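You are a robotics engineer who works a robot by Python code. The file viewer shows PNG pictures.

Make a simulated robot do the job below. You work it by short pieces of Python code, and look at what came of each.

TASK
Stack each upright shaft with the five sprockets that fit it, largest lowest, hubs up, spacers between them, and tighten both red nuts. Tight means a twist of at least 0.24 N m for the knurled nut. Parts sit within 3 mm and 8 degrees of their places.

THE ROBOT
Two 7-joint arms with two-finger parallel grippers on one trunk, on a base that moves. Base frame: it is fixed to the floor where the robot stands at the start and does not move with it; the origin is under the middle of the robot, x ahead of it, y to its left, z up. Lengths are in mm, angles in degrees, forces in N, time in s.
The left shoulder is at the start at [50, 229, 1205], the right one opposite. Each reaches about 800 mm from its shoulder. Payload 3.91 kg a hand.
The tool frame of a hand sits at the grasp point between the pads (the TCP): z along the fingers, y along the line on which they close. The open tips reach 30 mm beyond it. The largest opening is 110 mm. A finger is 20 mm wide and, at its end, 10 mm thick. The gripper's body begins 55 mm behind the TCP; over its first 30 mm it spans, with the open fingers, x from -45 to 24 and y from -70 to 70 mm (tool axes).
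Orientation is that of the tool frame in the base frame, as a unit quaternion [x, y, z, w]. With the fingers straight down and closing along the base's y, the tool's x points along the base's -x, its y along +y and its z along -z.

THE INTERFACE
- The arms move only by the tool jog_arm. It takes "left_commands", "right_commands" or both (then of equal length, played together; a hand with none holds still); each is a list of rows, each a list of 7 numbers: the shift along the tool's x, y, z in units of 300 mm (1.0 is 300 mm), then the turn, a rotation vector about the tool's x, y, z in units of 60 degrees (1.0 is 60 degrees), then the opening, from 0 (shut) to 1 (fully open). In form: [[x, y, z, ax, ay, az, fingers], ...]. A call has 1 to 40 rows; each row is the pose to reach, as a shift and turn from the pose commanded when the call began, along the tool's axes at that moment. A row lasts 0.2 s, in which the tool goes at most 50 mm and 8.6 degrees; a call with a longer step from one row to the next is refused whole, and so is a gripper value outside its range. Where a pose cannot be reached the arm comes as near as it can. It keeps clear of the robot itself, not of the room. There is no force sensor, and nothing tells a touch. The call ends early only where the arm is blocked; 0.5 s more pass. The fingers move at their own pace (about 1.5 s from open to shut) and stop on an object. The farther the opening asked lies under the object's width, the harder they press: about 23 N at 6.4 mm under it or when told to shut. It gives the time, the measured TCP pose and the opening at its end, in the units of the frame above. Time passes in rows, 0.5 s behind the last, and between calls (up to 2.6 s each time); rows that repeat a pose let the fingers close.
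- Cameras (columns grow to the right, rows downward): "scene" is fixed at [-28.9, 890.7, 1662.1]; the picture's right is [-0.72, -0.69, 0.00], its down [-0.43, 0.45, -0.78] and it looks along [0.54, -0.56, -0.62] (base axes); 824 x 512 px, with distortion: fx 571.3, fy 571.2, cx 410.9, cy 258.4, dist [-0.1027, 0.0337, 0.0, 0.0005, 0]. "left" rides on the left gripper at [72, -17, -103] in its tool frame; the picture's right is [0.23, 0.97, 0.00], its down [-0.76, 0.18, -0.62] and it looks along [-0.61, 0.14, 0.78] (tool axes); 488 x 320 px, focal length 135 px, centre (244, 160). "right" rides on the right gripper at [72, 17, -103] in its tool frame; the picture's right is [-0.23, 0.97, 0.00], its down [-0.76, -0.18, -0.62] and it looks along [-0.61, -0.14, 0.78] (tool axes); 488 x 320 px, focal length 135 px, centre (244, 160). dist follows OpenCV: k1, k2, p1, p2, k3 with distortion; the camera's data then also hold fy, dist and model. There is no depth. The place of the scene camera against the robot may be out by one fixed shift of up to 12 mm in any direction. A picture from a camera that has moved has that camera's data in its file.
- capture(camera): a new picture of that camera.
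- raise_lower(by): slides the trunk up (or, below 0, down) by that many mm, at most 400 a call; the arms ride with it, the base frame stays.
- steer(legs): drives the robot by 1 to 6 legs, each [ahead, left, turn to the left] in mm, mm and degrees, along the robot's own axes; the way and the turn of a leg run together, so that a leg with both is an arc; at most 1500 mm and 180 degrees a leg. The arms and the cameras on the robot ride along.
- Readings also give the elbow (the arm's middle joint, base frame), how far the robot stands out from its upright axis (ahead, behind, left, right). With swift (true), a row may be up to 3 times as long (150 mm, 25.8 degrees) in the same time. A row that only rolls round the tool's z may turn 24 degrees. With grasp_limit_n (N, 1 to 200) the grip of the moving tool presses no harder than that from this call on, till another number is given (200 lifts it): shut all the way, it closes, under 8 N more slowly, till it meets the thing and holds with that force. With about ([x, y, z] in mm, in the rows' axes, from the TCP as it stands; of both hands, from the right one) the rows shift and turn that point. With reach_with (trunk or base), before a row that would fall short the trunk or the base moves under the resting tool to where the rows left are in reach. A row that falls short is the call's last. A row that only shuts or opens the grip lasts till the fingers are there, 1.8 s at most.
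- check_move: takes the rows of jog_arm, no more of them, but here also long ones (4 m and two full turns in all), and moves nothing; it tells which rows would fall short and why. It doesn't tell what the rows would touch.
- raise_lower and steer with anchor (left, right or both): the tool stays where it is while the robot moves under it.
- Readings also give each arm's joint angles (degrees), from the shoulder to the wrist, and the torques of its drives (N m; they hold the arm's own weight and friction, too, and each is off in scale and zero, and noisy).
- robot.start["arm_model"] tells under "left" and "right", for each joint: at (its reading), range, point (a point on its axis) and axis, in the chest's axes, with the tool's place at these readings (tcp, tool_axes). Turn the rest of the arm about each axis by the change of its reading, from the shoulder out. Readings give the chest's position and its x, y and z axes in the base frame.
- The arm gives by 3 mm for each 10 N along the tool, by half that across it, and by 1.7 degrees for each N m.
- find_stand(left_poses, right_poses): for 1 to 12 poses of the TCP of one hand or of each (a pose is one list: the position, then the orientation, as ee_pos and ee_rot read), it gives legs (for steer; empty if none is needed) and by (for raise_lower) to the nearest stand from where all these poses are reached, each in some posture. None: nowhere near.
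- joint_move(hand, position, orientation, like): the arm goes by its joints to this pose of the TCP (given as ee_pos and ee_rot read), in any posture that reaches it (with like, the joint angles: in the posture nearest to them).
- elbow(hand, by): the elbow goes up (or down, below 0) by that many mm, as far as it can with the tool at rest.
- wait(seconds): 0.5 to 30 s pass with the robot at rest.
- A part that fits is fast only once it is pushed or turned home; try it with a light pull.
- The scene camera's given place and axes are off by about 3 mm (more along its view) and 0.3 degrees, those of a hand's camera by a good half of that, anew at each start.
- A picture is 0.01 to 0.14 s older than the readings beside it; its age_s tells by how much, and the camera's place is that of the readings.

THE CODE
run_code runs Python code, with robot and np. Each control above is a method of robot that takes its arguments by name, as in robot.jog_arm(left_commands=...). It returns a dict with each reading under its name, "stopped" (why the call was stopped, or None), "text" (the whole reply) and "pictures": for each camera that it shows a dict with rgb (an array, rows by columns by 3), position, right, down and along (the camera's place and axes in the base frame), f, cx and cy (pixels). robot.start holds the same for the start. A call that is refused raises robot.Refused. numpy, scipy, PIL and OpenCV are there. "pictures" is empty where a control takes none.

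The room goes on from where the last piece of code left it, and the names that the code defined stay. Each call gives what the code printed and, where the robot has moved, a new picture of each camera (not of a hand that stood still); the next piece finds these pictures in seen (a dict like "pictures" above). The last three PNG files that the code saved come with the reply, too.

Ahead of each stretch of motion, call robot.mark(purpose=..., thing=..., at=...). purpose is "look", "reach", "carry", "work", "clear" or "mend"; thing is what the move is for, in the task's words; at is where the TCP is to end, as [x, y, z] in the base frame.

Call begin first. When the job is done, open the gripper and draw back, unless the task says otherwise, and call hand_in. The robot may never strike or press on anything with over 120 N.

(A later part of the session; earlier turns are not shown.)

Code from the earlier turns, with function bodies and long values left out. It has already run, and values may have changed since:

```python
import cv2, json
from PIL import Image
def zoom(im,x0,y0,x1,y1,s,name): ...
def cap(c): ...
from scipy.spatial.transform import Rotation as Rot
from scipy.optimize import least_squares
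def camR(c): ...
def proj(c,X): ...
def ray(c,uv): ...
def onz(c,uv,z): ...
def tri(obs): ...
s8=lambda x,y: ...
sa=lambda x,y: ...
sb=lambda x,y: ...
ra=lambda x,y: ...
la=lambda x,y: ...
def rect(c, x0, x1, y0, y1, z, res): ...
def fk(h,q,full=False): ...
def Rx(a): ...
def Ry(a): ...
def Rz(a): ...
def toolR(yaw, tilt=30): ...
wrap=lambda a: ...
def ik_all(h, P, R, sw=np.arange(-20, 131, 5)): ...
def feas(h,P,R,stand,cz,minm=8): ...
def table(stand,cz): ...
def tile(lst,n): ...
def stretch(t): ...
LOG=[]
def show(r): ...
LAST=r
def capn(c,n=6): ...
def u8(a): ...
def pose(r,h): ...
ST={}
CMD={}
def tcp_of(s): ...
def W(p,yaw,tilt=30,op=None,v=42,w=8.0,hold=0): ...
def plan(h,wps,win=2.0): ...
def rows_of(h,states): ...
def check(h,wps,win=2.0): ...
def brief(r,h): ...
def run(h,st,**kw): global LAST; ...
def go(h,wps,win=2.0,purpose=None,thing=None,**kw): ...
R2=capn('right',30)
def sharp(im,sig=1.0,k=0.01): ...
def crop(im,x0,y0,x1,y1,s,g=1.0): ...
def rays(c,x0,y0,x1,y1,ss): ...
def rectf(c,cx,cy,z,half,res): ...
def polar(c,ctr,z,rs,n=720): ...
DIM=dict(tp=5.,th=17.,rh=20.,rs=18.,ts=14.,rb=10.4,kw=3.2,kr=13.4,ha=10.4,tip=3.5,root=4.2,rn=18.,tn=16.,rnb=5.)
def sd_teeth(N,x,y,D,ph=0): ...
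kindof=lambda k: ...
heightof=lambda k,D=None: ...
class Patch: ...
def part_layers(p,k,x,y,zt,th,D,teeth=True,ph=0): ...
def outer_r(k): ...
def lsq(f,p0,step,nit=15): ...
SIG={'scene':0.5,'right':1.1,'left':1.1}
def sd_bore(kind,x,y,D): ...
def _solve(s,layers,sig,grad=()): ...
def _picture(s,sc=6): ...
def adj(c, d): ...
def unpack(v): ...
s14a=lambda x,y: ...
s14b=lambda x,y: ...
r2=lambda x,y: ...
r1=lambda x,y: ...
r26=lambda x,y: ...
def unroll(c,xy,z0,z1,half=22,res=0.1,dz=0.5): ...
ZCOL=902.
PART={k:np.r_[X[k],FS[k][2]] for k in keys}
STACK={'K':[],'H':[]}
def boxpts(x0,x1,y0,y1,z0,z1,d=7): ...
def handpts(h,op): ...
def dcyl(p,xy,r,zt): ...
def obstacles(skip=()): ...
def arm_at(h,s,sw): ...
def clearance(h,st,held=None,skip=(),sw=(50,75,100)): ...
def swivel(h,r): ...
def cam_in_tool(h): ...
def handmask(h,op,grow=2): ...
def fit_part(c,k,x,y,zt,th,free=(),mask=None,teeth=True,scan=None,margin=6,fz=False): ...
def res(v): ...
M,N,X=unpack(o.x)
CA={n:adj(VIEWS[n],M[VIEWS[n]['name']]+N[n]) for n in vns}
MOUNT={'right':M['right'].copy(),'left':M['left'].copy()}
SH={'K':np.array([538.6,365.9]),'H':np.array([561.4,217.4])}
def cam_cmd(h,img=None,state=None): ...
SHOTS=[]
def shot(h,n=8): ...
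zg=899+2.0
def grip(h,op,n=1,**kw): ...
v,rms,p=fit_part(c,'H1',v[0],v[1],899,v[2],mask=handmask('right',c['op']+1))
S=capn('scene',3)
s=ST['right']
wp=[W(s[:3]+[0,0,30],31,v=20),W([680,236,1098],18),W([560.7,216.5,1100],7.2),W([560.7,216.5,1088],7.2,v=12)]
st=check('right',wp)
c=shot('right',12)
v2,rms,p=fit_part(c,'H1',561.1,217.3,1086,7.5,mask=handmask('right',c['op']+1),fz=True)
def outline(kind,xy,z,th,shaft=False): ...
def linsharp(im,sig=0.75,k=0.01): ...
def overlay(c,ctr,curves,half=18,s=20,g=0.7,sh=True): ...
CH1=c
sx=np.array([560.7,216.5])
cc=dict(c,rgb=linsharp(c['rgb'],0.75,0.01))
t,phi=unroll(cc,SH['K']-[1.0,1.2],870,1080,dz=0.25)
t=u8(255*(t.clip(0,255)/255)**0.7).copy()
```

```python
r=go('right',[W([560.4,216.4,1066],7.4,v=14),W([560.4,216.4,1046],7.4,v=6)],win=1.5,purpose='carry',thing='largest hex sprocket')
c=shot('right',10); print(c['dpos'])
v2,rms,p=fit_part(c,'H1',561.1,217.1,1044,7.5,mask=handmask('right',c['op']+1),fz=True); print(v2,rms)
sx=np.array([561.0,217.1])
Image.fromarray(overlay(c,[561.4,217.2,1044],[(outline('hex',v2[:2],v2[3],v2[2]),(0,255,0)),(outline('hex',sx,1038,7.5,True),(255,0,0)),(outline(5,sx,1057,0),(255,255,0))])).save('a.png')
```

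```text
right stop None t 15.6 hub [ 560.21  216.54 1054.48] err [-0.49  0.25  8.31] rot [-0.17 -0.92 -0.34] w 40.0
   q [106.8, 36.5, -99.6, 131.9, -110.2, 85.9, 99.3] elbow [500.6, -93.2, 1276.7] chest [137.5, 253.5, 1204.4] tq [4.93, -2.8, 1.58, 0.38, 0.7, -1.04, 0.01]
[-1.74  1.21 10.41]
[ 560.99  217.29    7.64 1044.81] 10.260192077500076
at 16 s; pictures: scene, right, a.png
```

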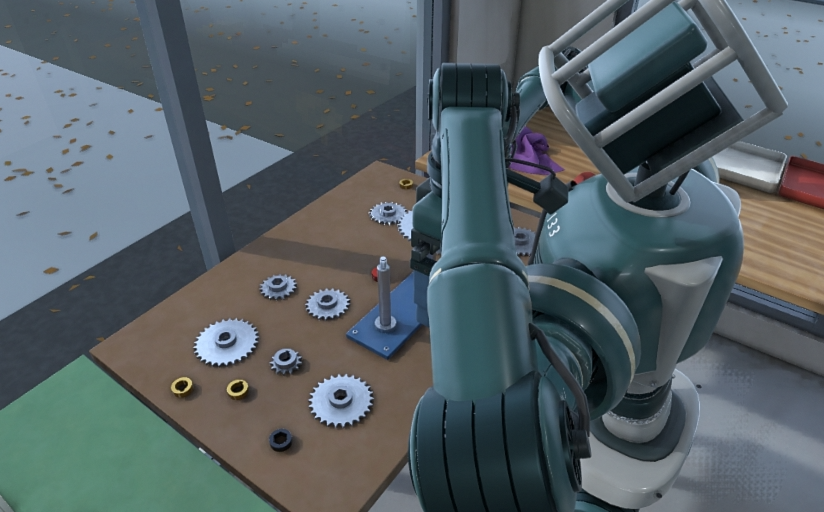

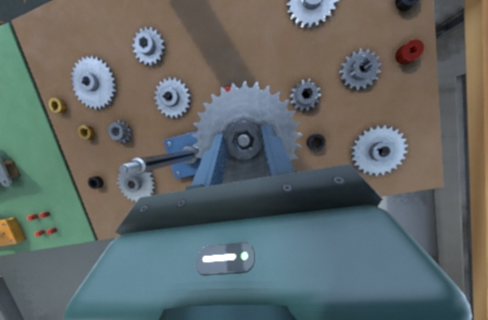

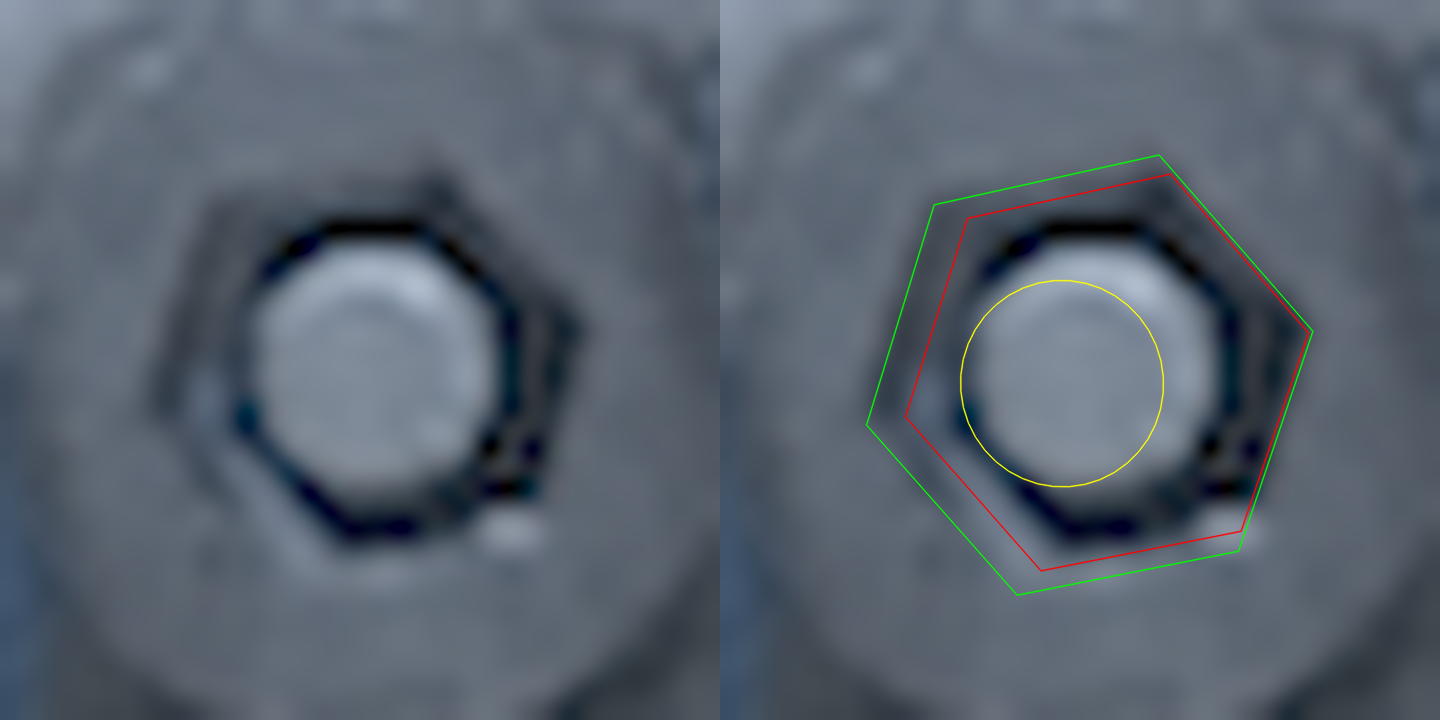

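```python
import matplotlib; matplotlib.use('Agg'); import matplotlib.pyplot as plt
from scipy.special import erf
fig,ax=plt.subplots(2,3,figsize=(15,9)); ax=ax.ravel()
def prof(c,xy,z0,z1):
    t,phi=unroll(dict(c,rgb=(c['rgb'].astype(np.float32)/255)**2.2),xy,z0,z1); return np.arange(-22,22,.1)+.05,t.mean(0),phi
for a,(c,xy,z0,z1,n) in zip(ax,[(CA['S0'],SH['H'],1000,1025,'S0 H hi'),(CA['S0'],SH['H'],905,930,'S0 H lo'),(CA['R1'],SH['H'],950,1010,'R1 H'),(CA['R2'],SH['H'],930,980,'R2 H'),(CH1,SH['K']-[1,1.2],1000,1020,'K hi'),(CH1,SH['K']-[1,1.2],940,980,'K lo')]):
    s_,t,phi=prof(c,xy,z0,z1)
    for j,col in enumerate('rgb'): a.plot(s_,t[:,j],col)
    a.set_title('%s phi %.1f'%(n,phi)); a.grid(); a.set_xticks(np.arange(-20,21,4))
plt.tight_layout(); plt.savefig('a.png'); plt.close()
# hex seen through the bore in the hover picture
p=Patch(CH1,np.array([561.39,217.19,1086.2]),14,ss=4,zs=(0,))
def f(v):
    D=dict(DIM,ha=v[4]); X_,Y_=p.at(1086.2,v[5],v[6],7.42); b1=p.soft(sd_bore('hex',X_,Y_,D)); X_,Y_=p.at(1068,v[5],v[6],7.42); b2=b1*p.soft(sd_bore('hex',X_,Y_,D))
    X_,Y_=p.at(1036,v[0],v[1],v[2]); so=p.soft(sd_bore('hex',X_,Y_,dict(ha=v[3]))); sec=np.round(np.degrees(np.arctan2(Y_,X_))/60).astype(int)%6
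    X2,Y2=p.at(1038,v[0],v[1],v[2]); si=p.soft(sd_bore('hex',X2,Y2,dict(ha=v[3]-v[7])))*so
    X3,Y3=p.at(1057,v[0],v[1]); stud=p.soft(np.hypot(X3,Y3)-6); tp_=p.soft(np.hypot(X3,Y3)-4.5)
    X_,Y_=p.at(1086.2,v[5],v[6],7.42); sec2=np.round(np.degrees(np.arctan2(Y_,X_))/60).astype(int)%6
    L=[1-b1,b2*(1-so),b2*si*(1-stud),b2*(stud-tp_),b2*tp_]+[b2*(so-si)*(1-stud)*(sec==i) for i in range(6)]+[(b1-b2)*(sec2==i) for i in range(4)]
    return p.solve(L,0.75,(0,1,2,3))
v,rms=lsq(f,[561,217.1,9,10,10.6,561.39,217.19,2],[.1,.1,.5,.1,.1,.1,.1,.1],30); print(v,rms)
Image.fromarray(p.picture(12)).save('b.png')
```

```text
Traceback (most recent call last):
  File "code29", line 2, in <module>
    import matplotlib; matplotlib.use('Agg'); import matplotlib.pyplot as plt
    ^^^^^^^^^^^^^^^^^
ModuleNotFoundError: No module named 'matplotlib'
at 16 s; pictures: none, as the robot has not moved
```

```python
from scipy.special import erf
def plot(x,Y,title,w=480,h=360):
    im=np.full((h,w,3),255,np.uint8); Y=np.atleast_2d(Y.T).T; lo,hi=Y.min(),Y.max()
    fx=lambda v:(v-x[0])/(x[-1]-x[0])*(w-1)
    for g in range(int(np.ceil(x[0]/4)*4),int(x[-1])+1,4):
        cv2.line(im,(int(fx(g)),0),(int(fx(g)),h),(220,220,220)); cv2.putText(im,str(g),(int(fx(g))-8,h-4),0,0.4,(0,0,0))
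    for j in range(Y.shape[1]): cv2.polylines(im,[np.c_[fx(x),(h-20)-(Y[:,j]-lo)/(hi-lo)*(h-45)].astype(np.int32)],False,[(255,0,0),(0,160,0),(0,0,255)][j%3],1,cv2.LINE_AA)
    cv2.putText(im,title,(5,15),0,0.5,(0,0,0)); return im
def prof(c,xy,z0,z1):
    t,phi=unroll(dict(c,rgb=(c['rgb'].astype(np.float32)/255)**2.2),xy,z0,z1); return np.arange(-22,22,.1)+.05,t.mean(0),phi
L=[]
for (c,xy,z0,z1,n) in [(CA['S0'],SH['H'],1000,1025,'S0 H hi'),(CA['S0'],SH['H'],905,930,'S0 H lo'),(CA['R1'],SH['H'],950,1010,'R1 H'),(CA['R2'],SH['H'],930,980,'R2 H'),(CH1,SH['K']-[1,1.2],1000,1020,'K hi'),(CH1,SH['K']-[1,1.2],940,980,'K lo')]:
    s_,t,phi=prof(c,xy,z0,z1); L.append(plot(s_,t,'%s phi %.1f'%(n,phi)))
Image.fromarray(tile(L,3)).save('a.png')
p=Patch(CH1,np.array([561.39,217.19,1086.2]),14,ss=4,zs=(0,))
def f(v):
    D=dict(DIM,ha=v[4]); X_,Y_=p.at(1086.2,v[5],v[6],7.42); b1=p.soft(sd_bore('hex',X_,Y_,D)); X_,Y_=p.at(1068,v[5],v[6],7.42); b2=b1*p.soft(sd_bore('hex',X_,Y_,D))
    X_,Y_=p.at(1036,v[0],v[1],v[2]); so=p.soft(sd_bore('hex',X_,Y_,dict(ha=v[3]))); sec=np.round(np.degrees(np.arctan2(Y_,X_))/60).astype(int)%6
    X2,Y2=p.at(1038,v[0],v[1],v[2]); si=p.soft(sd_bore('hex',X2,Y2,dict(ha=v[3]-v[7])))*so
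    X3,Y3=p.at(1057,v[0],v[1]); stud=p.soft(np.hypot(X3,Y3)-6); tp_=p.soft(np.hypot(X3,Y3)-4.5)
    X_,Y_=p.at(1086.2,v[5],v[6],7.42); sec2=np.round(np.degrees(np.arctan2(Y_,X_))/60).astype(int)%6
    L=[1-b1,b2*(1-so),b2*si*(1-stud),b2*(stud-tp_),b2*tp_]+[b2*(so-si)*(1-stud)*(sec==i) for i in range(6)]+[(b1-b2)*(sec2==i) for i in range(4)]
    return p.solve(L,0.75,(0,1,2,3))
v,rms=lsq(f,[561,217.1,9,10,10.6,561.39,217.19,2],[.1,.1,.5,.1,.1,.1,.1,.1],30); print(v,rms)
Image.fromarray(p.picture(12)).save('b.png')
```

```text
[560.1  216.26  10.02  11.05  10.91 561.12 217.46   1.81] 3.348532643400681
at 16 s; pictures: a.png, b.png
```

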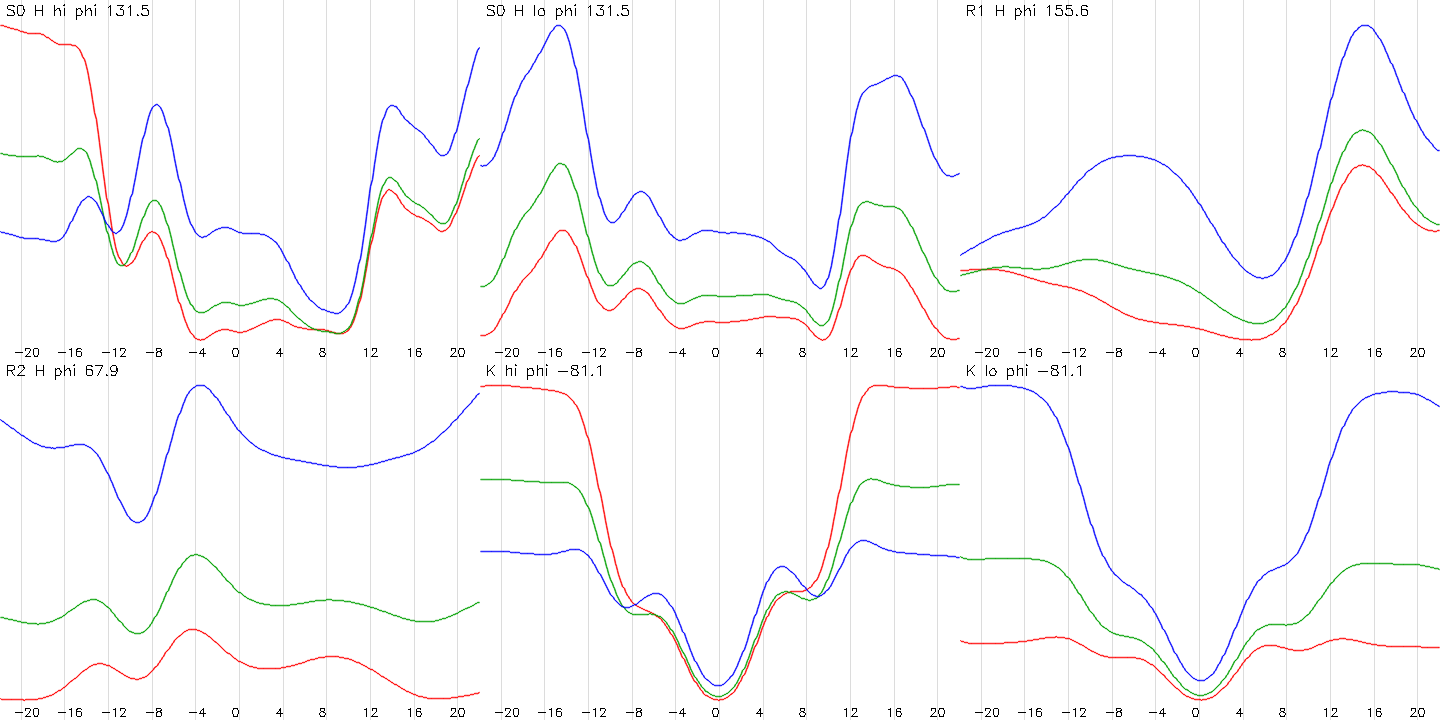

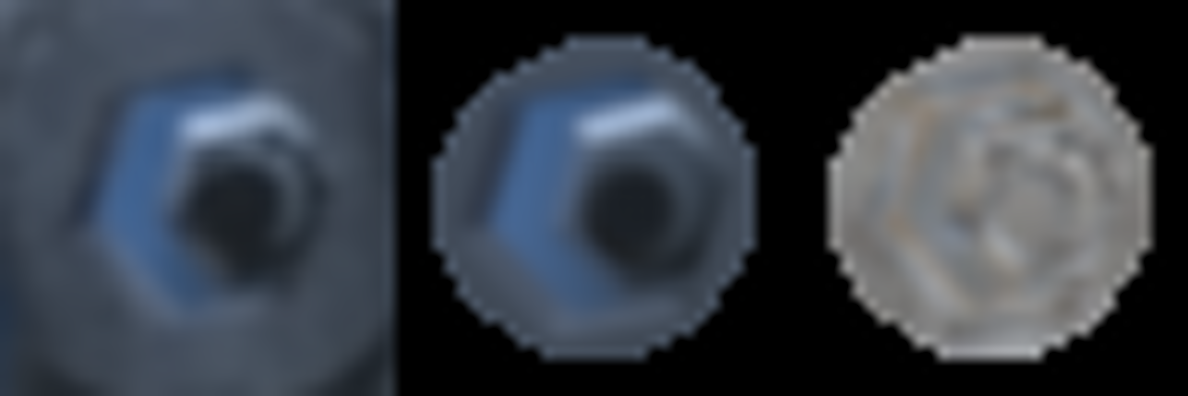

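```python
SANG={'K':-80.7,'H':9.4}
r=go('right',[W([559.8,215.4,1055],9.2,v=8,hold=0.5),W([559.8,215.4,1047],9.2,v=4)],win=1.0,purpose='mend',thing='largest hex sprocket')
c=shot('right',10); print(c['dpos'])
v2,rms,p=fit_part(c,'H1',560.4,216.1,1045,9.4,mask=handmask('right',c['op']+1),fz=True); print(v2,rms)
sx=v2[:2]
Image.fromarray(overlay(c,[*sx,1045],[(outline('hex',v2[:2],v2[3],v2[2]),(0,255,0)),(outline('hex',sx,1038,9.4,True),(255,0,0)),(outline(6,sx,1056,0),(255,255,0))])).save('a.png')
```

```text
right stop None t 16.8 hub [ 560.2   216.07 1054.92] err [0.06 0.58 7.71] rot [ 0.18 -1.07  0.21] w 40.0
   q [106.6, 37.8, -99.4, 132.7, -110.9, 84.7, 97.0] elbow [497.7, -96.8, 1275.3] chest [137.7, 253.9, 1204.3] tq [4.2, -1.2, 0.18, 1.57, 1.5, -0.19, 0.07]
[-2.57  1.22  9.91]
[ 560.52  216.3     9.33 1046.19] 10.83677986866246
at 17 s; pictures: scene, a.png
```

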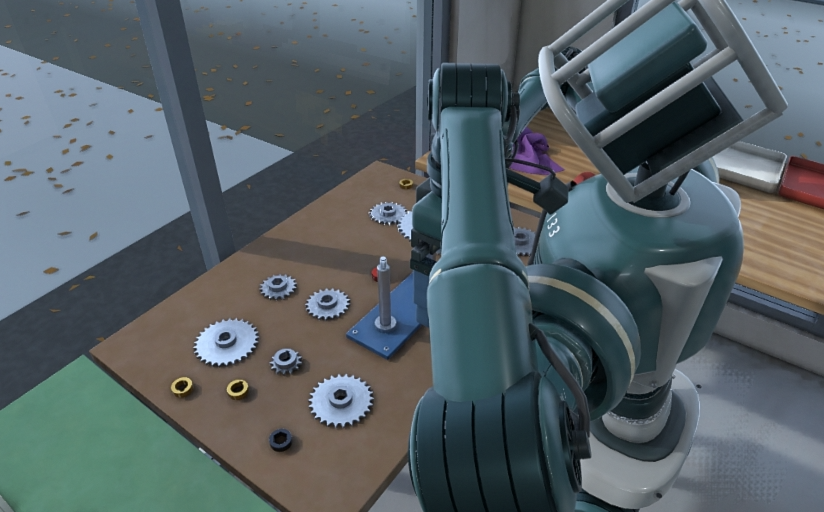

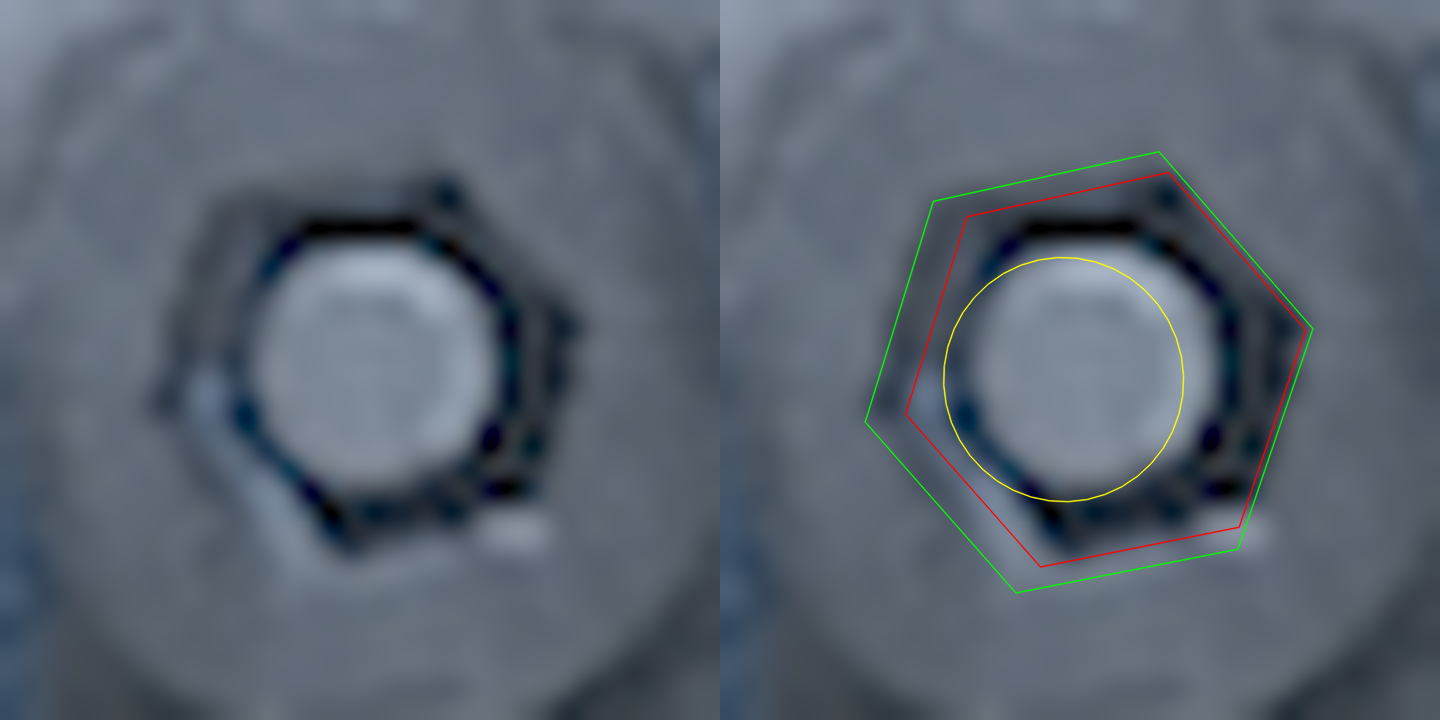

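```python
ONTAB=lambda: [k for k in PART if k not in GONE]
GONE={'H1'}
def occl_mask(c,held=None,hub=None):
    m=handmask(c['name'],c['op']+(1 if held else 0))
    def blank(P):
        q=(P-c['position'])@camR(c); P=P[q[:,2]>5]
        if len(P)>2: cv2.fillConvexPoly(m,cv2.convexHull(np.clip(proj(c,P)-0.5,-3000,3000).round().astype(np.int32)),0)
    if held: blank(np.vstack([outline(outer_r(held)+3,hub[:2],hub[2]+dz,0) for dz in(-heightof(held),-10 if held[0] in 'KH' else 0)]))
    for s in 'KH':
        blank(np.vstack([outline(16,SH[s],z,0) for z in(900,1062)])); z=ZCOL
        for k in STACK[s]:
            blank(np.vstack([outline(outer_r(k)+4,SH[s],z+dz,0) for dz in(0,8)]+[outline(24,SH[s],z+19,0)])); z+=heightof(k)
    return m
def visible(c,k,m):
    P=outline(outer_r(k),PART[k][:2],PART[k][2]-8,0); P=np.vstack([P,outline(10,PART[k][:2],PART[k][2],0)[::2]])
    if (((P-c['position'])@camR(c))[:,2]<20).any(): return 0
    uv=proj(c,P).astype(int); ok=(uv[:,0]>2)&(uv[:,0]<486)&(uv[:,1]>2)&(uv[:,1]<318)
    return m[uv[ok,1],uv[ok,0]].sum()/len(P)
def observe(c,held=None,hub=None,verbose=True):
    c0=adj(dict(c,position=c['raw']['position'],right=c['raw']['right'],down=c['raw']['down'],along=c['raw']['along']),MOUNT[c['name']])
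    m=occl_mask(c0,held,hub); ob=[]
    for k in ONTAB():
        d=PART[k][:3]-c0['position']
        if visible(c0,k,m)<0.85 or np.hypot(*d[:2])>1.7*-d[2]: continue
        v,rms,p=fit_part(c0,k,*PART[k],mask=m,margin=4)
        if np.hypot(*(v[:2]-PART[k][:2]))<7: ob.append((k,proj(c0,[v[0],v[1],PART[k][2]])[0],max(0.1,rms/40)*(1 if k[0] in 'KH' else 2),v[2]))
    def f(d):
        cc=adj(c0,d); return np.concatenate([(proj(cc,PART[k][:3])[0]-uv)/np.hypot(s,0.15) for k,uv,s,_ in ob]+[d/[1,1,1,.15,.15,.15]])
    o=least_squares(f,np.zeros(6),loss='soft_l1'); c['map']=adj(c0,o.x); c['obs']=ob; c['c0']=c0
    if verbose: print('located by',[k for k,*_ in ob],'shift',o.x,'rms',np.sqrt(np.mean(o.fun**2)).round(2),'map-cmd',c['map']['position']-c['position'])
    return c['map']
for c,z in [(CH1,1086.2),(SHOTS[-2],1053.5),(SHOTS[-1],1054)]:
    cm=observe(c,'H1',[561.5,218,z])
    v2,rms,p=fit_part(cm,'H1',561.8,218,z,8.5,mask=handmask('right',41),fz=True); v2,rms,p=fit_part(cm,'H1',*v2[[0,1,3,2]],mask=handmask('right',41),fz=True); print('bore',v2,rms); c['bore']=v2
L=[]
for c in SHOTS[-2:]:
    v2=c['bore']; cm=c['map']; p=Patch(cm,np.array([v2[0],v2[1],1057]),8,ss=4,zs=(0,))
    def f(v):
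        X3,Y3=p.at(1056.5,v[0],v[1]); r=np.hypot(X3,Y3); a=p.soft(r-v[2]); b=p.soft(r-v[2]+1.5)
        return p.solve([b,a-b,1-a],0.75,(0,1,2))
    v,rms=lsq(f,[v2[0],v2[1],6],[.1,.1,.1]); print('stud',v,rms)
    L.append(overlay(cm,[*v2[:2],v2[3]],[(outline('hex',v2[:2],v2[3],v2[2]),(0,255,0)),(outline('hex',v2[:2],v2[3]-18,v2[2]),(0,128,0)),(outline(6,v2[:2],1056.5,0),(255,255,0))],half=15,sh=False,g=0.8))
Image.fromarray(np.vstack(L)).save('a.png')
```

```text
located by ['B1', 'H4', 'K1', 'K2', 'K3', 'K4', 'K5', 'N2', 'Y1', 'Y2'] shift [ 0.31 -0.65  0.05  0.03 -0.07 -0.02] rms 0.73 map-cmd [1.93 1.49 1.12]
bore [ 562.89  218.33    7.6  1087.19] 12.835741506556882
located by ['B1', 'B2', 'H4', 'H5', 'K1', 'K2', 'K3', 'K4', 'K5', 'N2', 'Y2'] shift [ 0.72 -0.19 -0.21 -0.07 -0.01 -0.11] rms 0.8 map-cmd [-1.57  0.46 10.52]
bore [ 561.93  217.31    7.47 1056.  ] 10.391121563427212
located by ['B1', 'B2', 'H4', 'H5', 'K1', 'K2', 'K3', 'K4', 'K5', 'N2', 'Y2'] shift [ 0.38 -1.17  0.31 -0.06 -0.02 -0.02] rms 0.84 map-cmd [-1.46  0.86  9.4 ]
bore [ 561.82  217.31    9.62 1056.56] 11.05574801859365
stud [562.21 216.87   5.9 ] 4.269417107659622
stud [562.06 216.77   5.88] 4.294189636777294
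at 17 s; pictures: a.png
```

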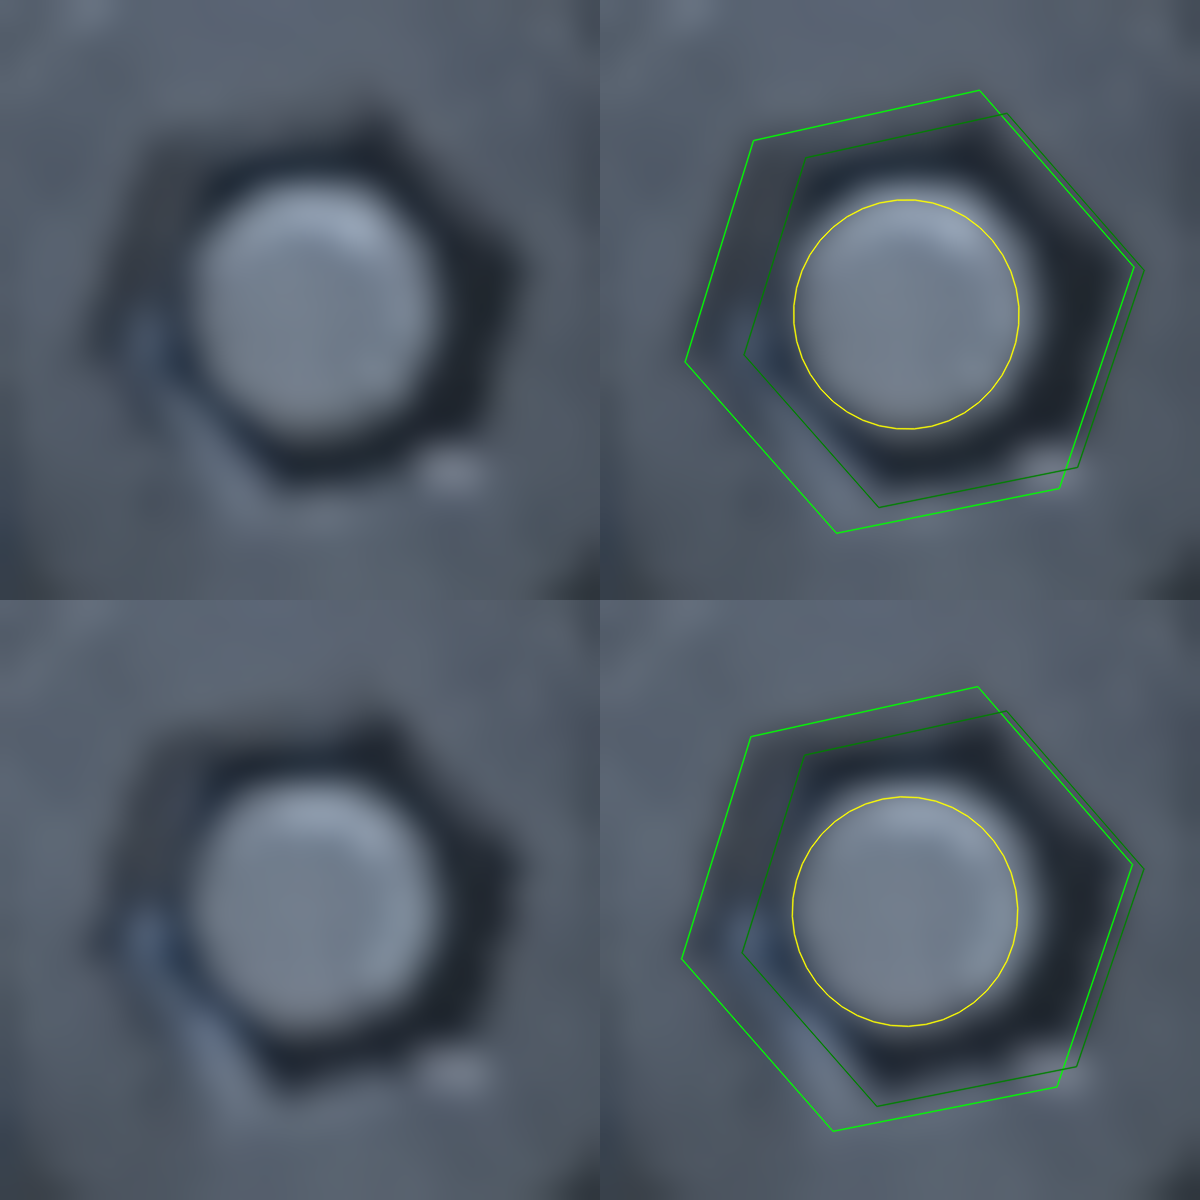

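```python
def stud_fit(c,xy,zt=1056.5):
    p=Patch(c,np.array([xy[0],xy[1],zt]),8.3,ss=4,zs=(0,))
    def f(v):
        X3,Y3=p.at(zt-1,v[0],v[1]); r=np.hypot(X3,Y3); a=p.soft(r-v[2]); X4,Y4=p.at(zt,v[0],v[1]); b=p.soft(np.hypot(X4,Y4)-v[2]+1.2)
        X2,Y2=p.at(zt-18,v[0],v[1]); ex,ey=X2-X3,Y2-Y3; t=np.clip(-(X3*ex+Y3*ey)/(ex*ex+ey*ey+1e-6),0,1); sd_=p.soft(np.hypot(X3+t*ex,Y3+t*ey)-v[2])
        return p.solve([b,a-b,1-sd_,sd_-a,(sd_-a)*t],SIG[c['name']],(0,1,2,3))
    v,rms=lsq(f,[xy[0],xy[1],6],[.1,.1,.1]); return v,rms
for c in SHOTS[-2:]: print(stud_fit(c['map'],c['bore'][:2]),c['bore'])
r=go('right',[W([559.8,215.0,1061],9.2,v=8)],win=1.0,purpose='mend',thing='largest hex sprocket')
c=shot('right',12); print(c['dpos'])
cm=observe(c,'H1',[561.5,218,1060])
v2,rms,p=fit_part(cm,'H1',561.8,217,1061,9.4,mask=handmask('right',41),fz=True); print('bore',v2,rms); c['bore']=v2
print(stud_fit(cm,v2[:2]))
Image.fromarray(overlay(cm,[*v2[:2],v2[3]],[(outline('hex',v2[:2],v2[3],v2[2]),(0,255,0)),(outline('hex',v2[:2],v2[3]-18,v2[2]),(0,128,0)),(outline(6,v2[:2],1056.5,0),(255,255,0))],half=15,sh=False,g=0.8)).save('a.png')
```

```text
(array([562.12, 216.77,   5.94]), 4.532103042025811) [ 561.93  217.31    7.47 1056.  ]
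(array([562.02, 216.89,   5.88]), 4.234484085180106) [ 561.82  217.31    9.62 1056.56]
right stop None t 17.8 hub [ 559.93  216.35 1059.69] err [ 0.16  1.38 -1.29] rot [-0.11  0.11  0.04] w 40.0
   q [107.1, 37.9, -98.4, 132.2, -108.4, 85.2, 95.9] elbow [498.8, -96.2, 1277.4] chest [139.0, 252.4, 1204.8] tq [12.78, -1.13, 7.1, -0.95, -1.14, 0.28, 0.04]
[0.43 2.42 0.21]
located by ['B1', 'B2', 'H4', 'H5', 'K1', 'K2', 'K3', 'K4', 'K5', 'N2', 'Y2'] shift [ 1.14  0.08  0.4  -0.15 -0.07 -0.17] rms 0.92 map-cmd [ 0.24  1.34 -0.29]
bore [ 560.75  216.73    9.57 1061.14] 10.873271897674286
(array([561.16, 216.53,   6.42]), 6.07819441306686)
at 18 s; pictures: scene, right, a.png
```

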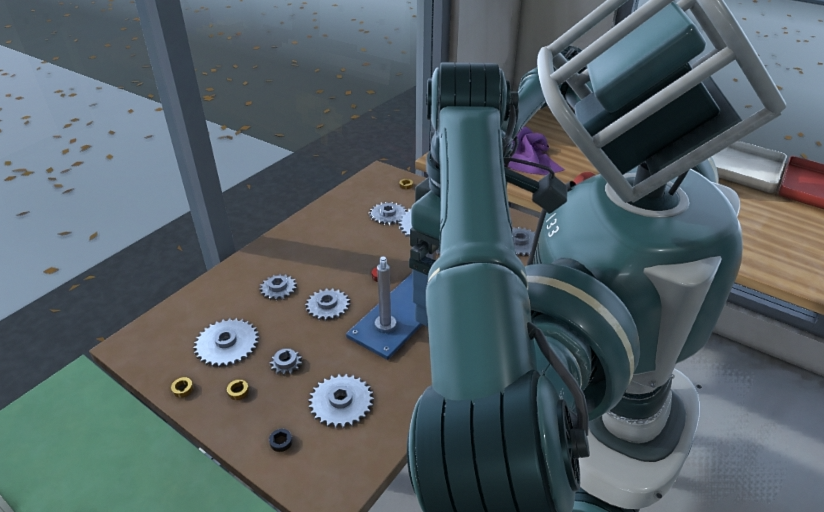

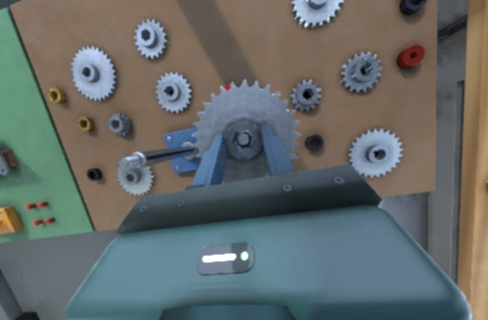

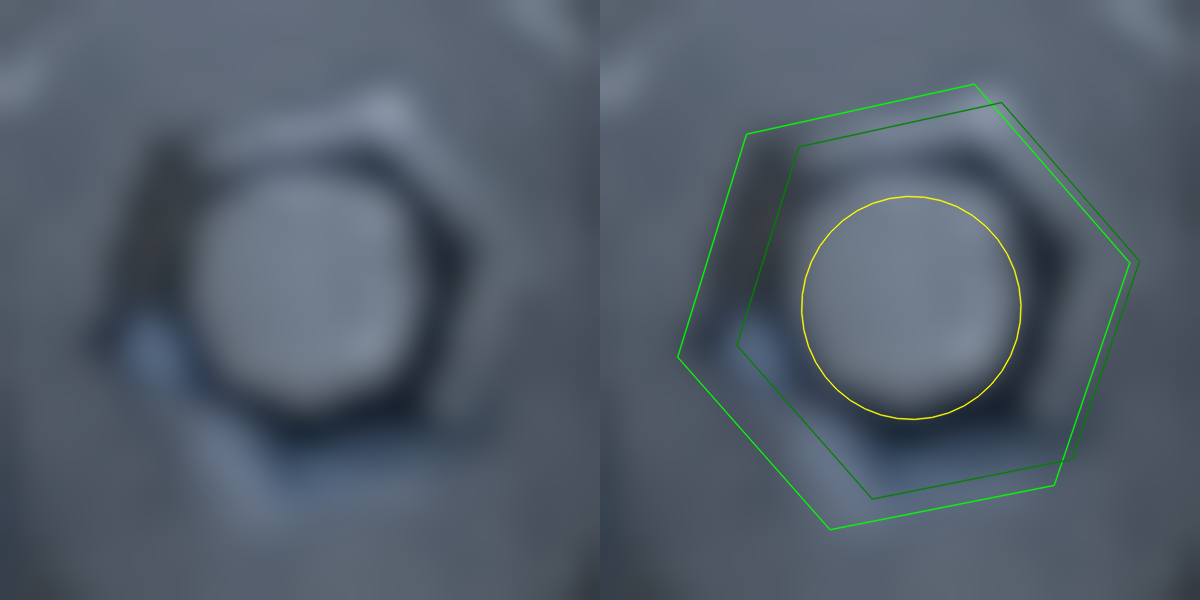

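```python
c=SHOTS[-1]; im=capn('right',30); c['rgb']=c['map']['rgb']=im['rgb']
def hexfit(cm,b,th0,fixth=False):
    p=Patch(cm,np.array([b[0],b[1],b[3]]),13.5,ss=4,zs=(0,))
    def f(v):
        th=th0 if fixth else v[2]
        D=dict(DIM,ha=v[4]); X_,Y_=p.at(b[3],v[5],v[6],b[2]); b1=p.soft(sd_bore('hex',X_,Y_,D)); sec2=np.round(np.degrees(np.arctan2(Y_,X_))/60).astype(int)%6
        X_,Y_=p.at(b[3]-18,v[5],v[6],b[2]); b2=b1*p.soft(sd_bore('hex',X_,Y_,D))
        X_,Y_=p.at(1036.5,v[0],v[1],th); so=p.soft(sd_bore('hex',X_,Y_,dict(ha=v[3]))); sec=np.round(np.degrees(np.arctan2(Y_,X_))/60).astype(int)%6
        X2,Y2=p.at(1039,v[0],v[1],th); si=p.soft(sd_bore('hex',X2,Y2,dict(ha=v[3]-v[7])))*so
        X3,Y3=p.at(1056,v[0],v[1]); stud=p.soft(np.hypot(X3,Y3)-v[8]); tp_=p.soft(np.hypot(X3,Y3)-v[8]+1.4)
        X4,Y4=p.at(1039,v[0],v[1]); ex,ey=X4-X3,Y4-Y3; t=np.clip(-(X3*ex+Y3*ey)/(ex*ex+ey*ey+1e-6),0,1); sd_=p.soft(np.hypot(X3+t*ex,Y3+t*ey)-v[8])
        L=[1-b1,b2*(1-so),b2*si*(1-sd_),b1*(stud-tp_),b1*tp_,b1*(sd_-stud)]+[b2*(so-si)*(1-sd_)*(sec==i) for i in range(6)]+[(b1-b2)*(1-sd_)*(sec2==i) for i in range(6)]
        return np.r_[p.solve(L,0.75,(0,1,2,3)),(v[2]-th0)*(1 if fixth else 0),(v[3]-10.5)*20,(v[4]-10.8)*20,(v[5]-b[0])*20,(v[6]-b[1])*20]
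    v,rms=lsq(f,[561.8,217.2,th0,10.5,10.8,b[0],b[1],2.2,6],[.1,.1,.5,.1,.1,.1,.1,.1,.1],30); return v,rms,p
for cc in (c,CH1):
    for th0 in (3,6,9,12,15): v,rms,p=hexfit(cc['map'],cc['bore'],th0,True); print(v,round(rms,3))
    v,rms,p=hexfit(cc['map'],cc['bore'],9); print('free',v,rms)
    if cc is c: Image.fromarray(p.picture(14)).save('a.png')
cm=c['map']; cs=dict(cm,rgb=linsharp(cm['rgb'],0.75,0.004))
t=rectf(cs,561.8,217.2,1038,16,0.04); t=stretch(t)
t2=rectf(dict(CH1['map'],rgb=linsharp(CH1['rgb'],0.75,0.006)),561.8,217.2,1038,16,0.04)
Image.fromarray(np.hstack([t,stretch(t2)])).save('b.png')
```

```text
[561.95 217.11   3.    10.76  11.3  560.39 216.5    2.35   5.86] 4.077
[562.03 217.19   6.    10.95  11.25 560.2  216.7    2.42   5.92] 3.848
[562.13 217.15   9.    10.95  11.29 559.89 216.86   2.32   5.91] 3.68
[562.23 217.03  12.    10.93  11.34 559.69 217.     2.43   5.92] 3.688
[561.88 216.98  15.    10.1   11.32 560.   217.14   1.31   5.87] 3.978
free [562.17 217.11  10.21  10.91  11.29 559.77 216.92   2.28   5.91] 3.6495560202523034
[561.61 218.76   3.    10.23  12.   561.77 217.9    0.92   6.57] 3.515
[561.33 218.33   6.    10.95  11.16 562.59 218.47   1.63   6.79] 3.57
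[561.66 217.9    9.    10.77  10.89 562.85 218.54   1.82   6.65] 3.54
[561.82 217.59  12.    10.66  10.86 562.63 218.7    1.66   6.47] 3.345
[561.93 217.46  15.    10.67  10.88 562.66 218.65   1.84   6.35] 3.621
free [561.56 217.96   8.45  10.85  10.91 562.87 218.55   1.8    6.73] 3.5373295692252413
at 18 s; pictures: a.png, b.png
```

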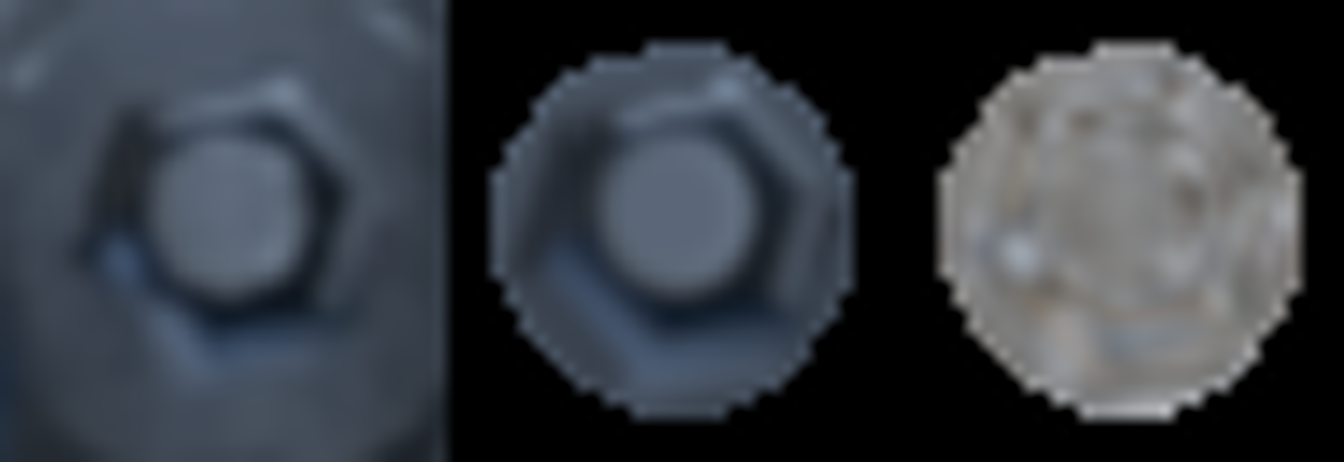

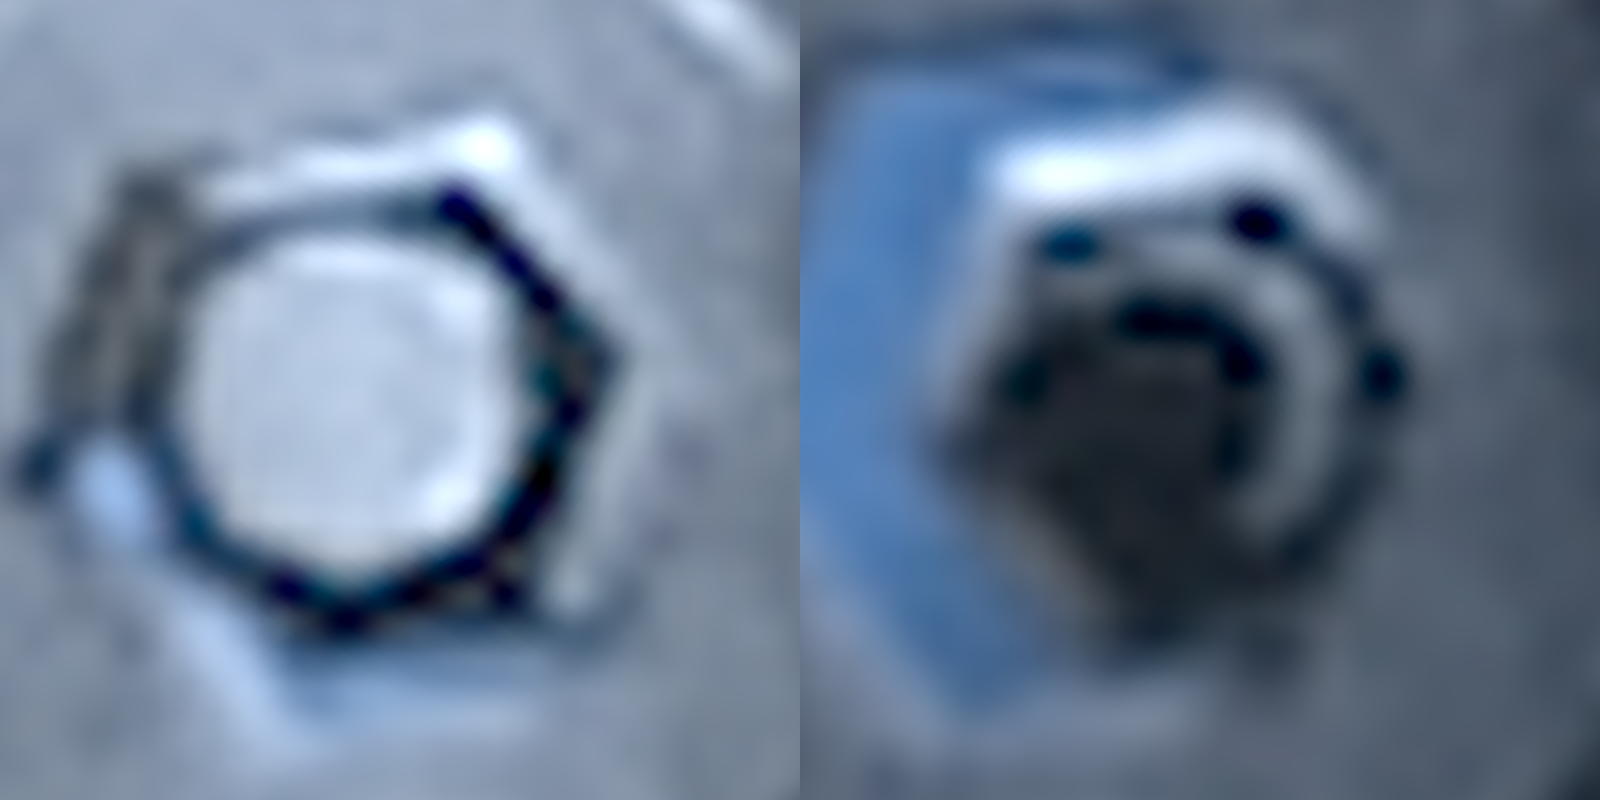

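```python
DIM.update(ha=11.1)
def fit_held(c,k,x,y,zt,th,mask,free_tilt=True):
    p=Patch(c,np.array([x,y,zt]),outer_r(k)+4,mask=mask,zs=(0,-heightof(k)))
    # leave out the bore's inside
    uv=proj(c,outline(9.0,[x,y],zt,0))-0.5-p.box[:2]; mm=p.m.astype(np.uint8); cv2.fillConvexPoly(mm,uv.round().astype(np.int32),0); p.m=mm>0
    def f(v):
        Rt=Rot.from_rotvec(np.radians([v[4],v[5],0])).as_matrix().T; o=np.array([v[0],v[1],v[3]])
        cc=dict(c,position=o+Rt@(c['position']-o),right=Rt@c['right'],down=Rt@c['down'],along=Rt@c['along'])
        p.c=cc; p.dx,p.dy=rays(cc,*p.box,p.ss)
        L,g=part_layers(p,k,v[0],v[1],v[3],v[2],DIM)
        return np.r_[p.solve(L,SIG[c['name']],g),v[4:]*(0.5 if free_tilt else 1e3)]
    v,rms=lsq(f,[x,y,th,zt,0,0],[.15,.15,.2,.3,.3,.3],25); return v,rms,p
for cc in [SHOTS[1],CH1,SHOTS[-3],SHOTS[-2],SHOTS[-1]]:
    cm=cc.get('map',cc); b=cc.get('bore',[771.9,253.1,31.3,899])
    v,rms,p=fit_held(cm,'H1',b[0],b[1],b[3],b[2],handmask('right',41)); print(v,round(rms,2))
Image.fromarray(p.picture(4)).save('a.png')
```

```text
[772.09 253.53  31.24 899.48  -1.     0.79] 5.87
[ 562.88  218.3     7.56 1086.85    0.52   -0.27] 11.05
[ 561.73  217.61    7.3  1055.39   -0.48   -0.79] 9.32
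[ 561.58  217.58    9.47 1055.78   -0.44   -0.96] 9.94
[ 560.86  216.95    9.49 1061.85   -0.59    0.69] 9.88
at 18 s; pictures: a.png
```

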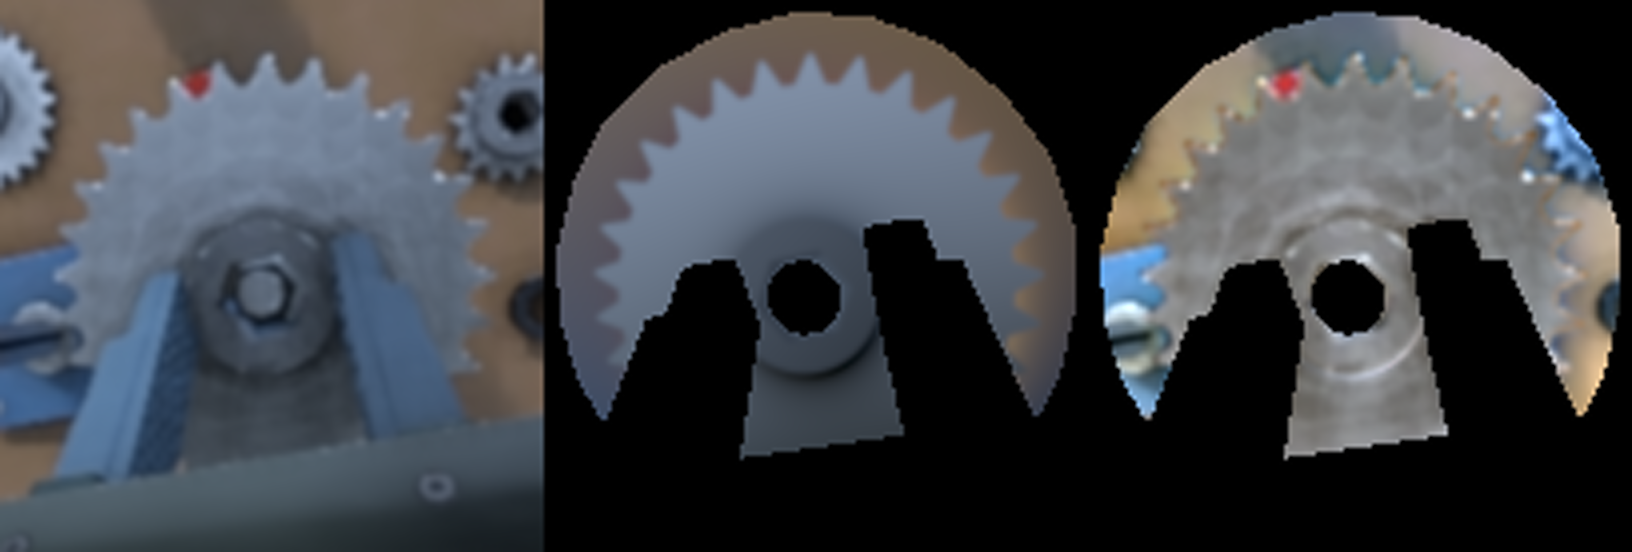

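```python
r=go('right',[W([561.1,215.2,1058],9.4,v=4)],win=1.0,purpose='mend',thing='largest hex sprocket')
c=shot('right',16); print(c['dpos'])
cm=observe(c,'H1',[561.5,218,1060])
v2,rms,p=fit_held(cm,'H1',561.8,217,1059,9.4,handmask('right',41),False); print('bore',v2,rms); c['bore']=v2
print(stud_fit(cm,v2[:2])); print(hexfit(cm,v2,9.5)[:2])
Image.fromarray(overlay(cm,[*v2[:2],v2[3]],[(outline('hex',v2[:2],v2[3],v2[2]),(0,255,0)),(outline('hex',v2[:2],v2[3]-18,v2[2]),(0,128,0)),(outline(6,v2[:2],1056.5,0),(255,255,0))],half=15,sh=False,g=0.8)).save('a.png')
```

```text
right stop None t 18.6 hub [ 560.47  216.11 1058.11] err [-0.64  1.01  0.11] rot [-0.21 -0.01 -0.19] w 40.0
   q [106.7, 37.9, -98.7, 132.1, -109.2, 85.0, 96.0] elbow [498.3, -96.4, 1277.0] chest [139.1, 252.5, 1204.9] tq [12.01, -0.07, 6.92, -0.55, -1.14, 0.21, 0.04]
[-0.13  2.01  1.21]
located by ['B1', 'B2', 'H4', 'H5', 'K1', 'K2', 'K3', 'K4', 'K5', 'N2', 'Y2'] shift [ 0.68 -0.61  0.85 -0.02 -0.   -0.06] rms 0.81 map-cmd [0.31 1.42 0.2 ]
bore [ 562.45  217.14    9.59 1058.91   -0.      0.  ] 9.529627542494184
(array([561.7 , 216.57,   6.21]), 8.686772672526628)
(array([562.11, 217.24,  10.48,  10.69,  11.16, 561.44, 217.41,   2.31,   6.05]), 3.4239624542237785)
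at 19 s; pictures: scene, a.png
```

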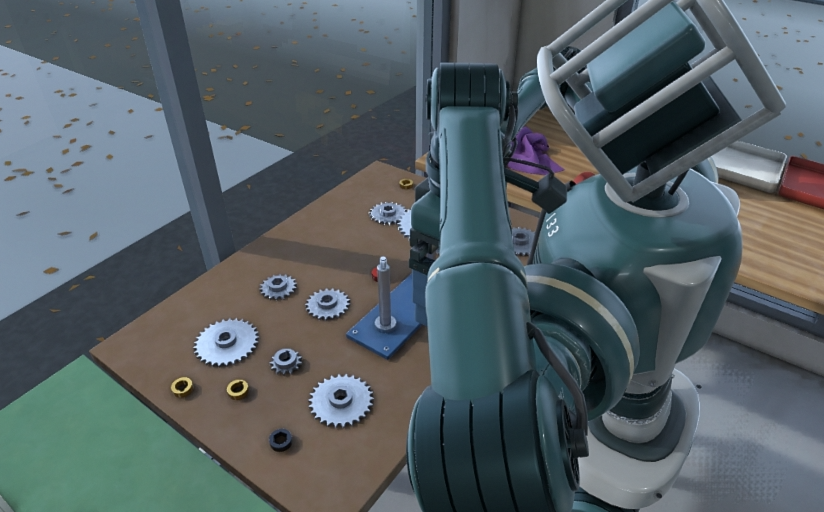

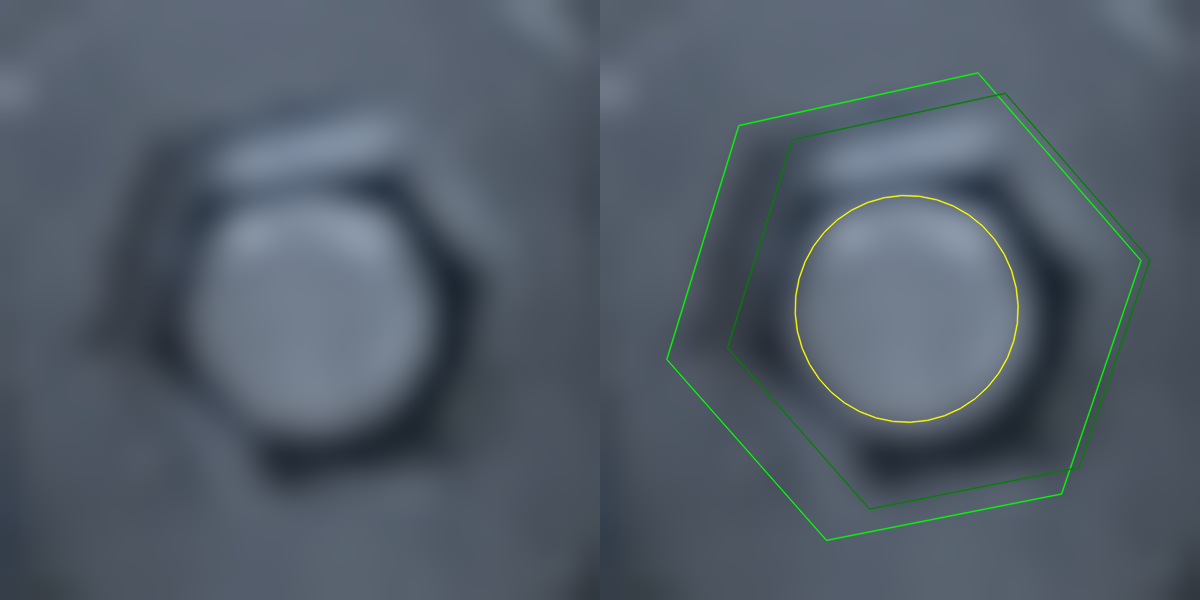

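```python
r=go('right',[W([560.9,215.1,1050],9.9,v=2.5)],win=1.0,purpose='carry',thing='largest hex sprocket')
c=shot('right',10); print(c['dpos'])
cm=observe(c,'H1',[561.5,218,1055])
v2,rms,p=fit_held(cm,'H1',561.8,217,r['right_ee_pos'][2]-17,10,handmask('right',41),False); print('bore',v2,rms); c['bore']=v2
Image.fromarray(overlay(cm,[*v2[:2],v2[3]],[(outline('hex',v2[:2],v2[3],v2[2]),(0,255,0)),(outline('hex',v2[:2],v2[3]-18,v2[2]),(0,128,0)),(outline(6,v2[:2],1056.5,0),(255,255,0))],half=15,sh=False,g=0.8)).save('a.png')
```

```text
right stop None t 19.9 hub [ 559.21  217.05 1056.3 ] err [-1.86  2.01  6.21] rot [-0.06 -0.51 -0.19] w 40.0
   q [106.3, 38.0, -98.9, 132.4, -110.3, 84.7, 95.9] elbow [499.2, -99.5, 1273.2] chest [138.0, 253.9, 1205.2] tq [6.95, -1.85, 2.57, 0.08, 0.09, -0.17, 0.06]
[-1.27  2.09  5.91]
located by ['B1', 'B2', 'H4', 'H5', 'K1', 'K2', 'K3', 'K4', 'K5', 'N2', 'Y2'] shift [ 0.64  0.19 -0.64 -0.01 -0.01 -0.15] rms 0.83 map-cmd [-1.37  1.38  6.5 ]
bore [ 561.61  217.4    10.15 1057.24   -0.     -0.  ] 9.79738591077593
at 20 s; pictures: scene, a.png
```

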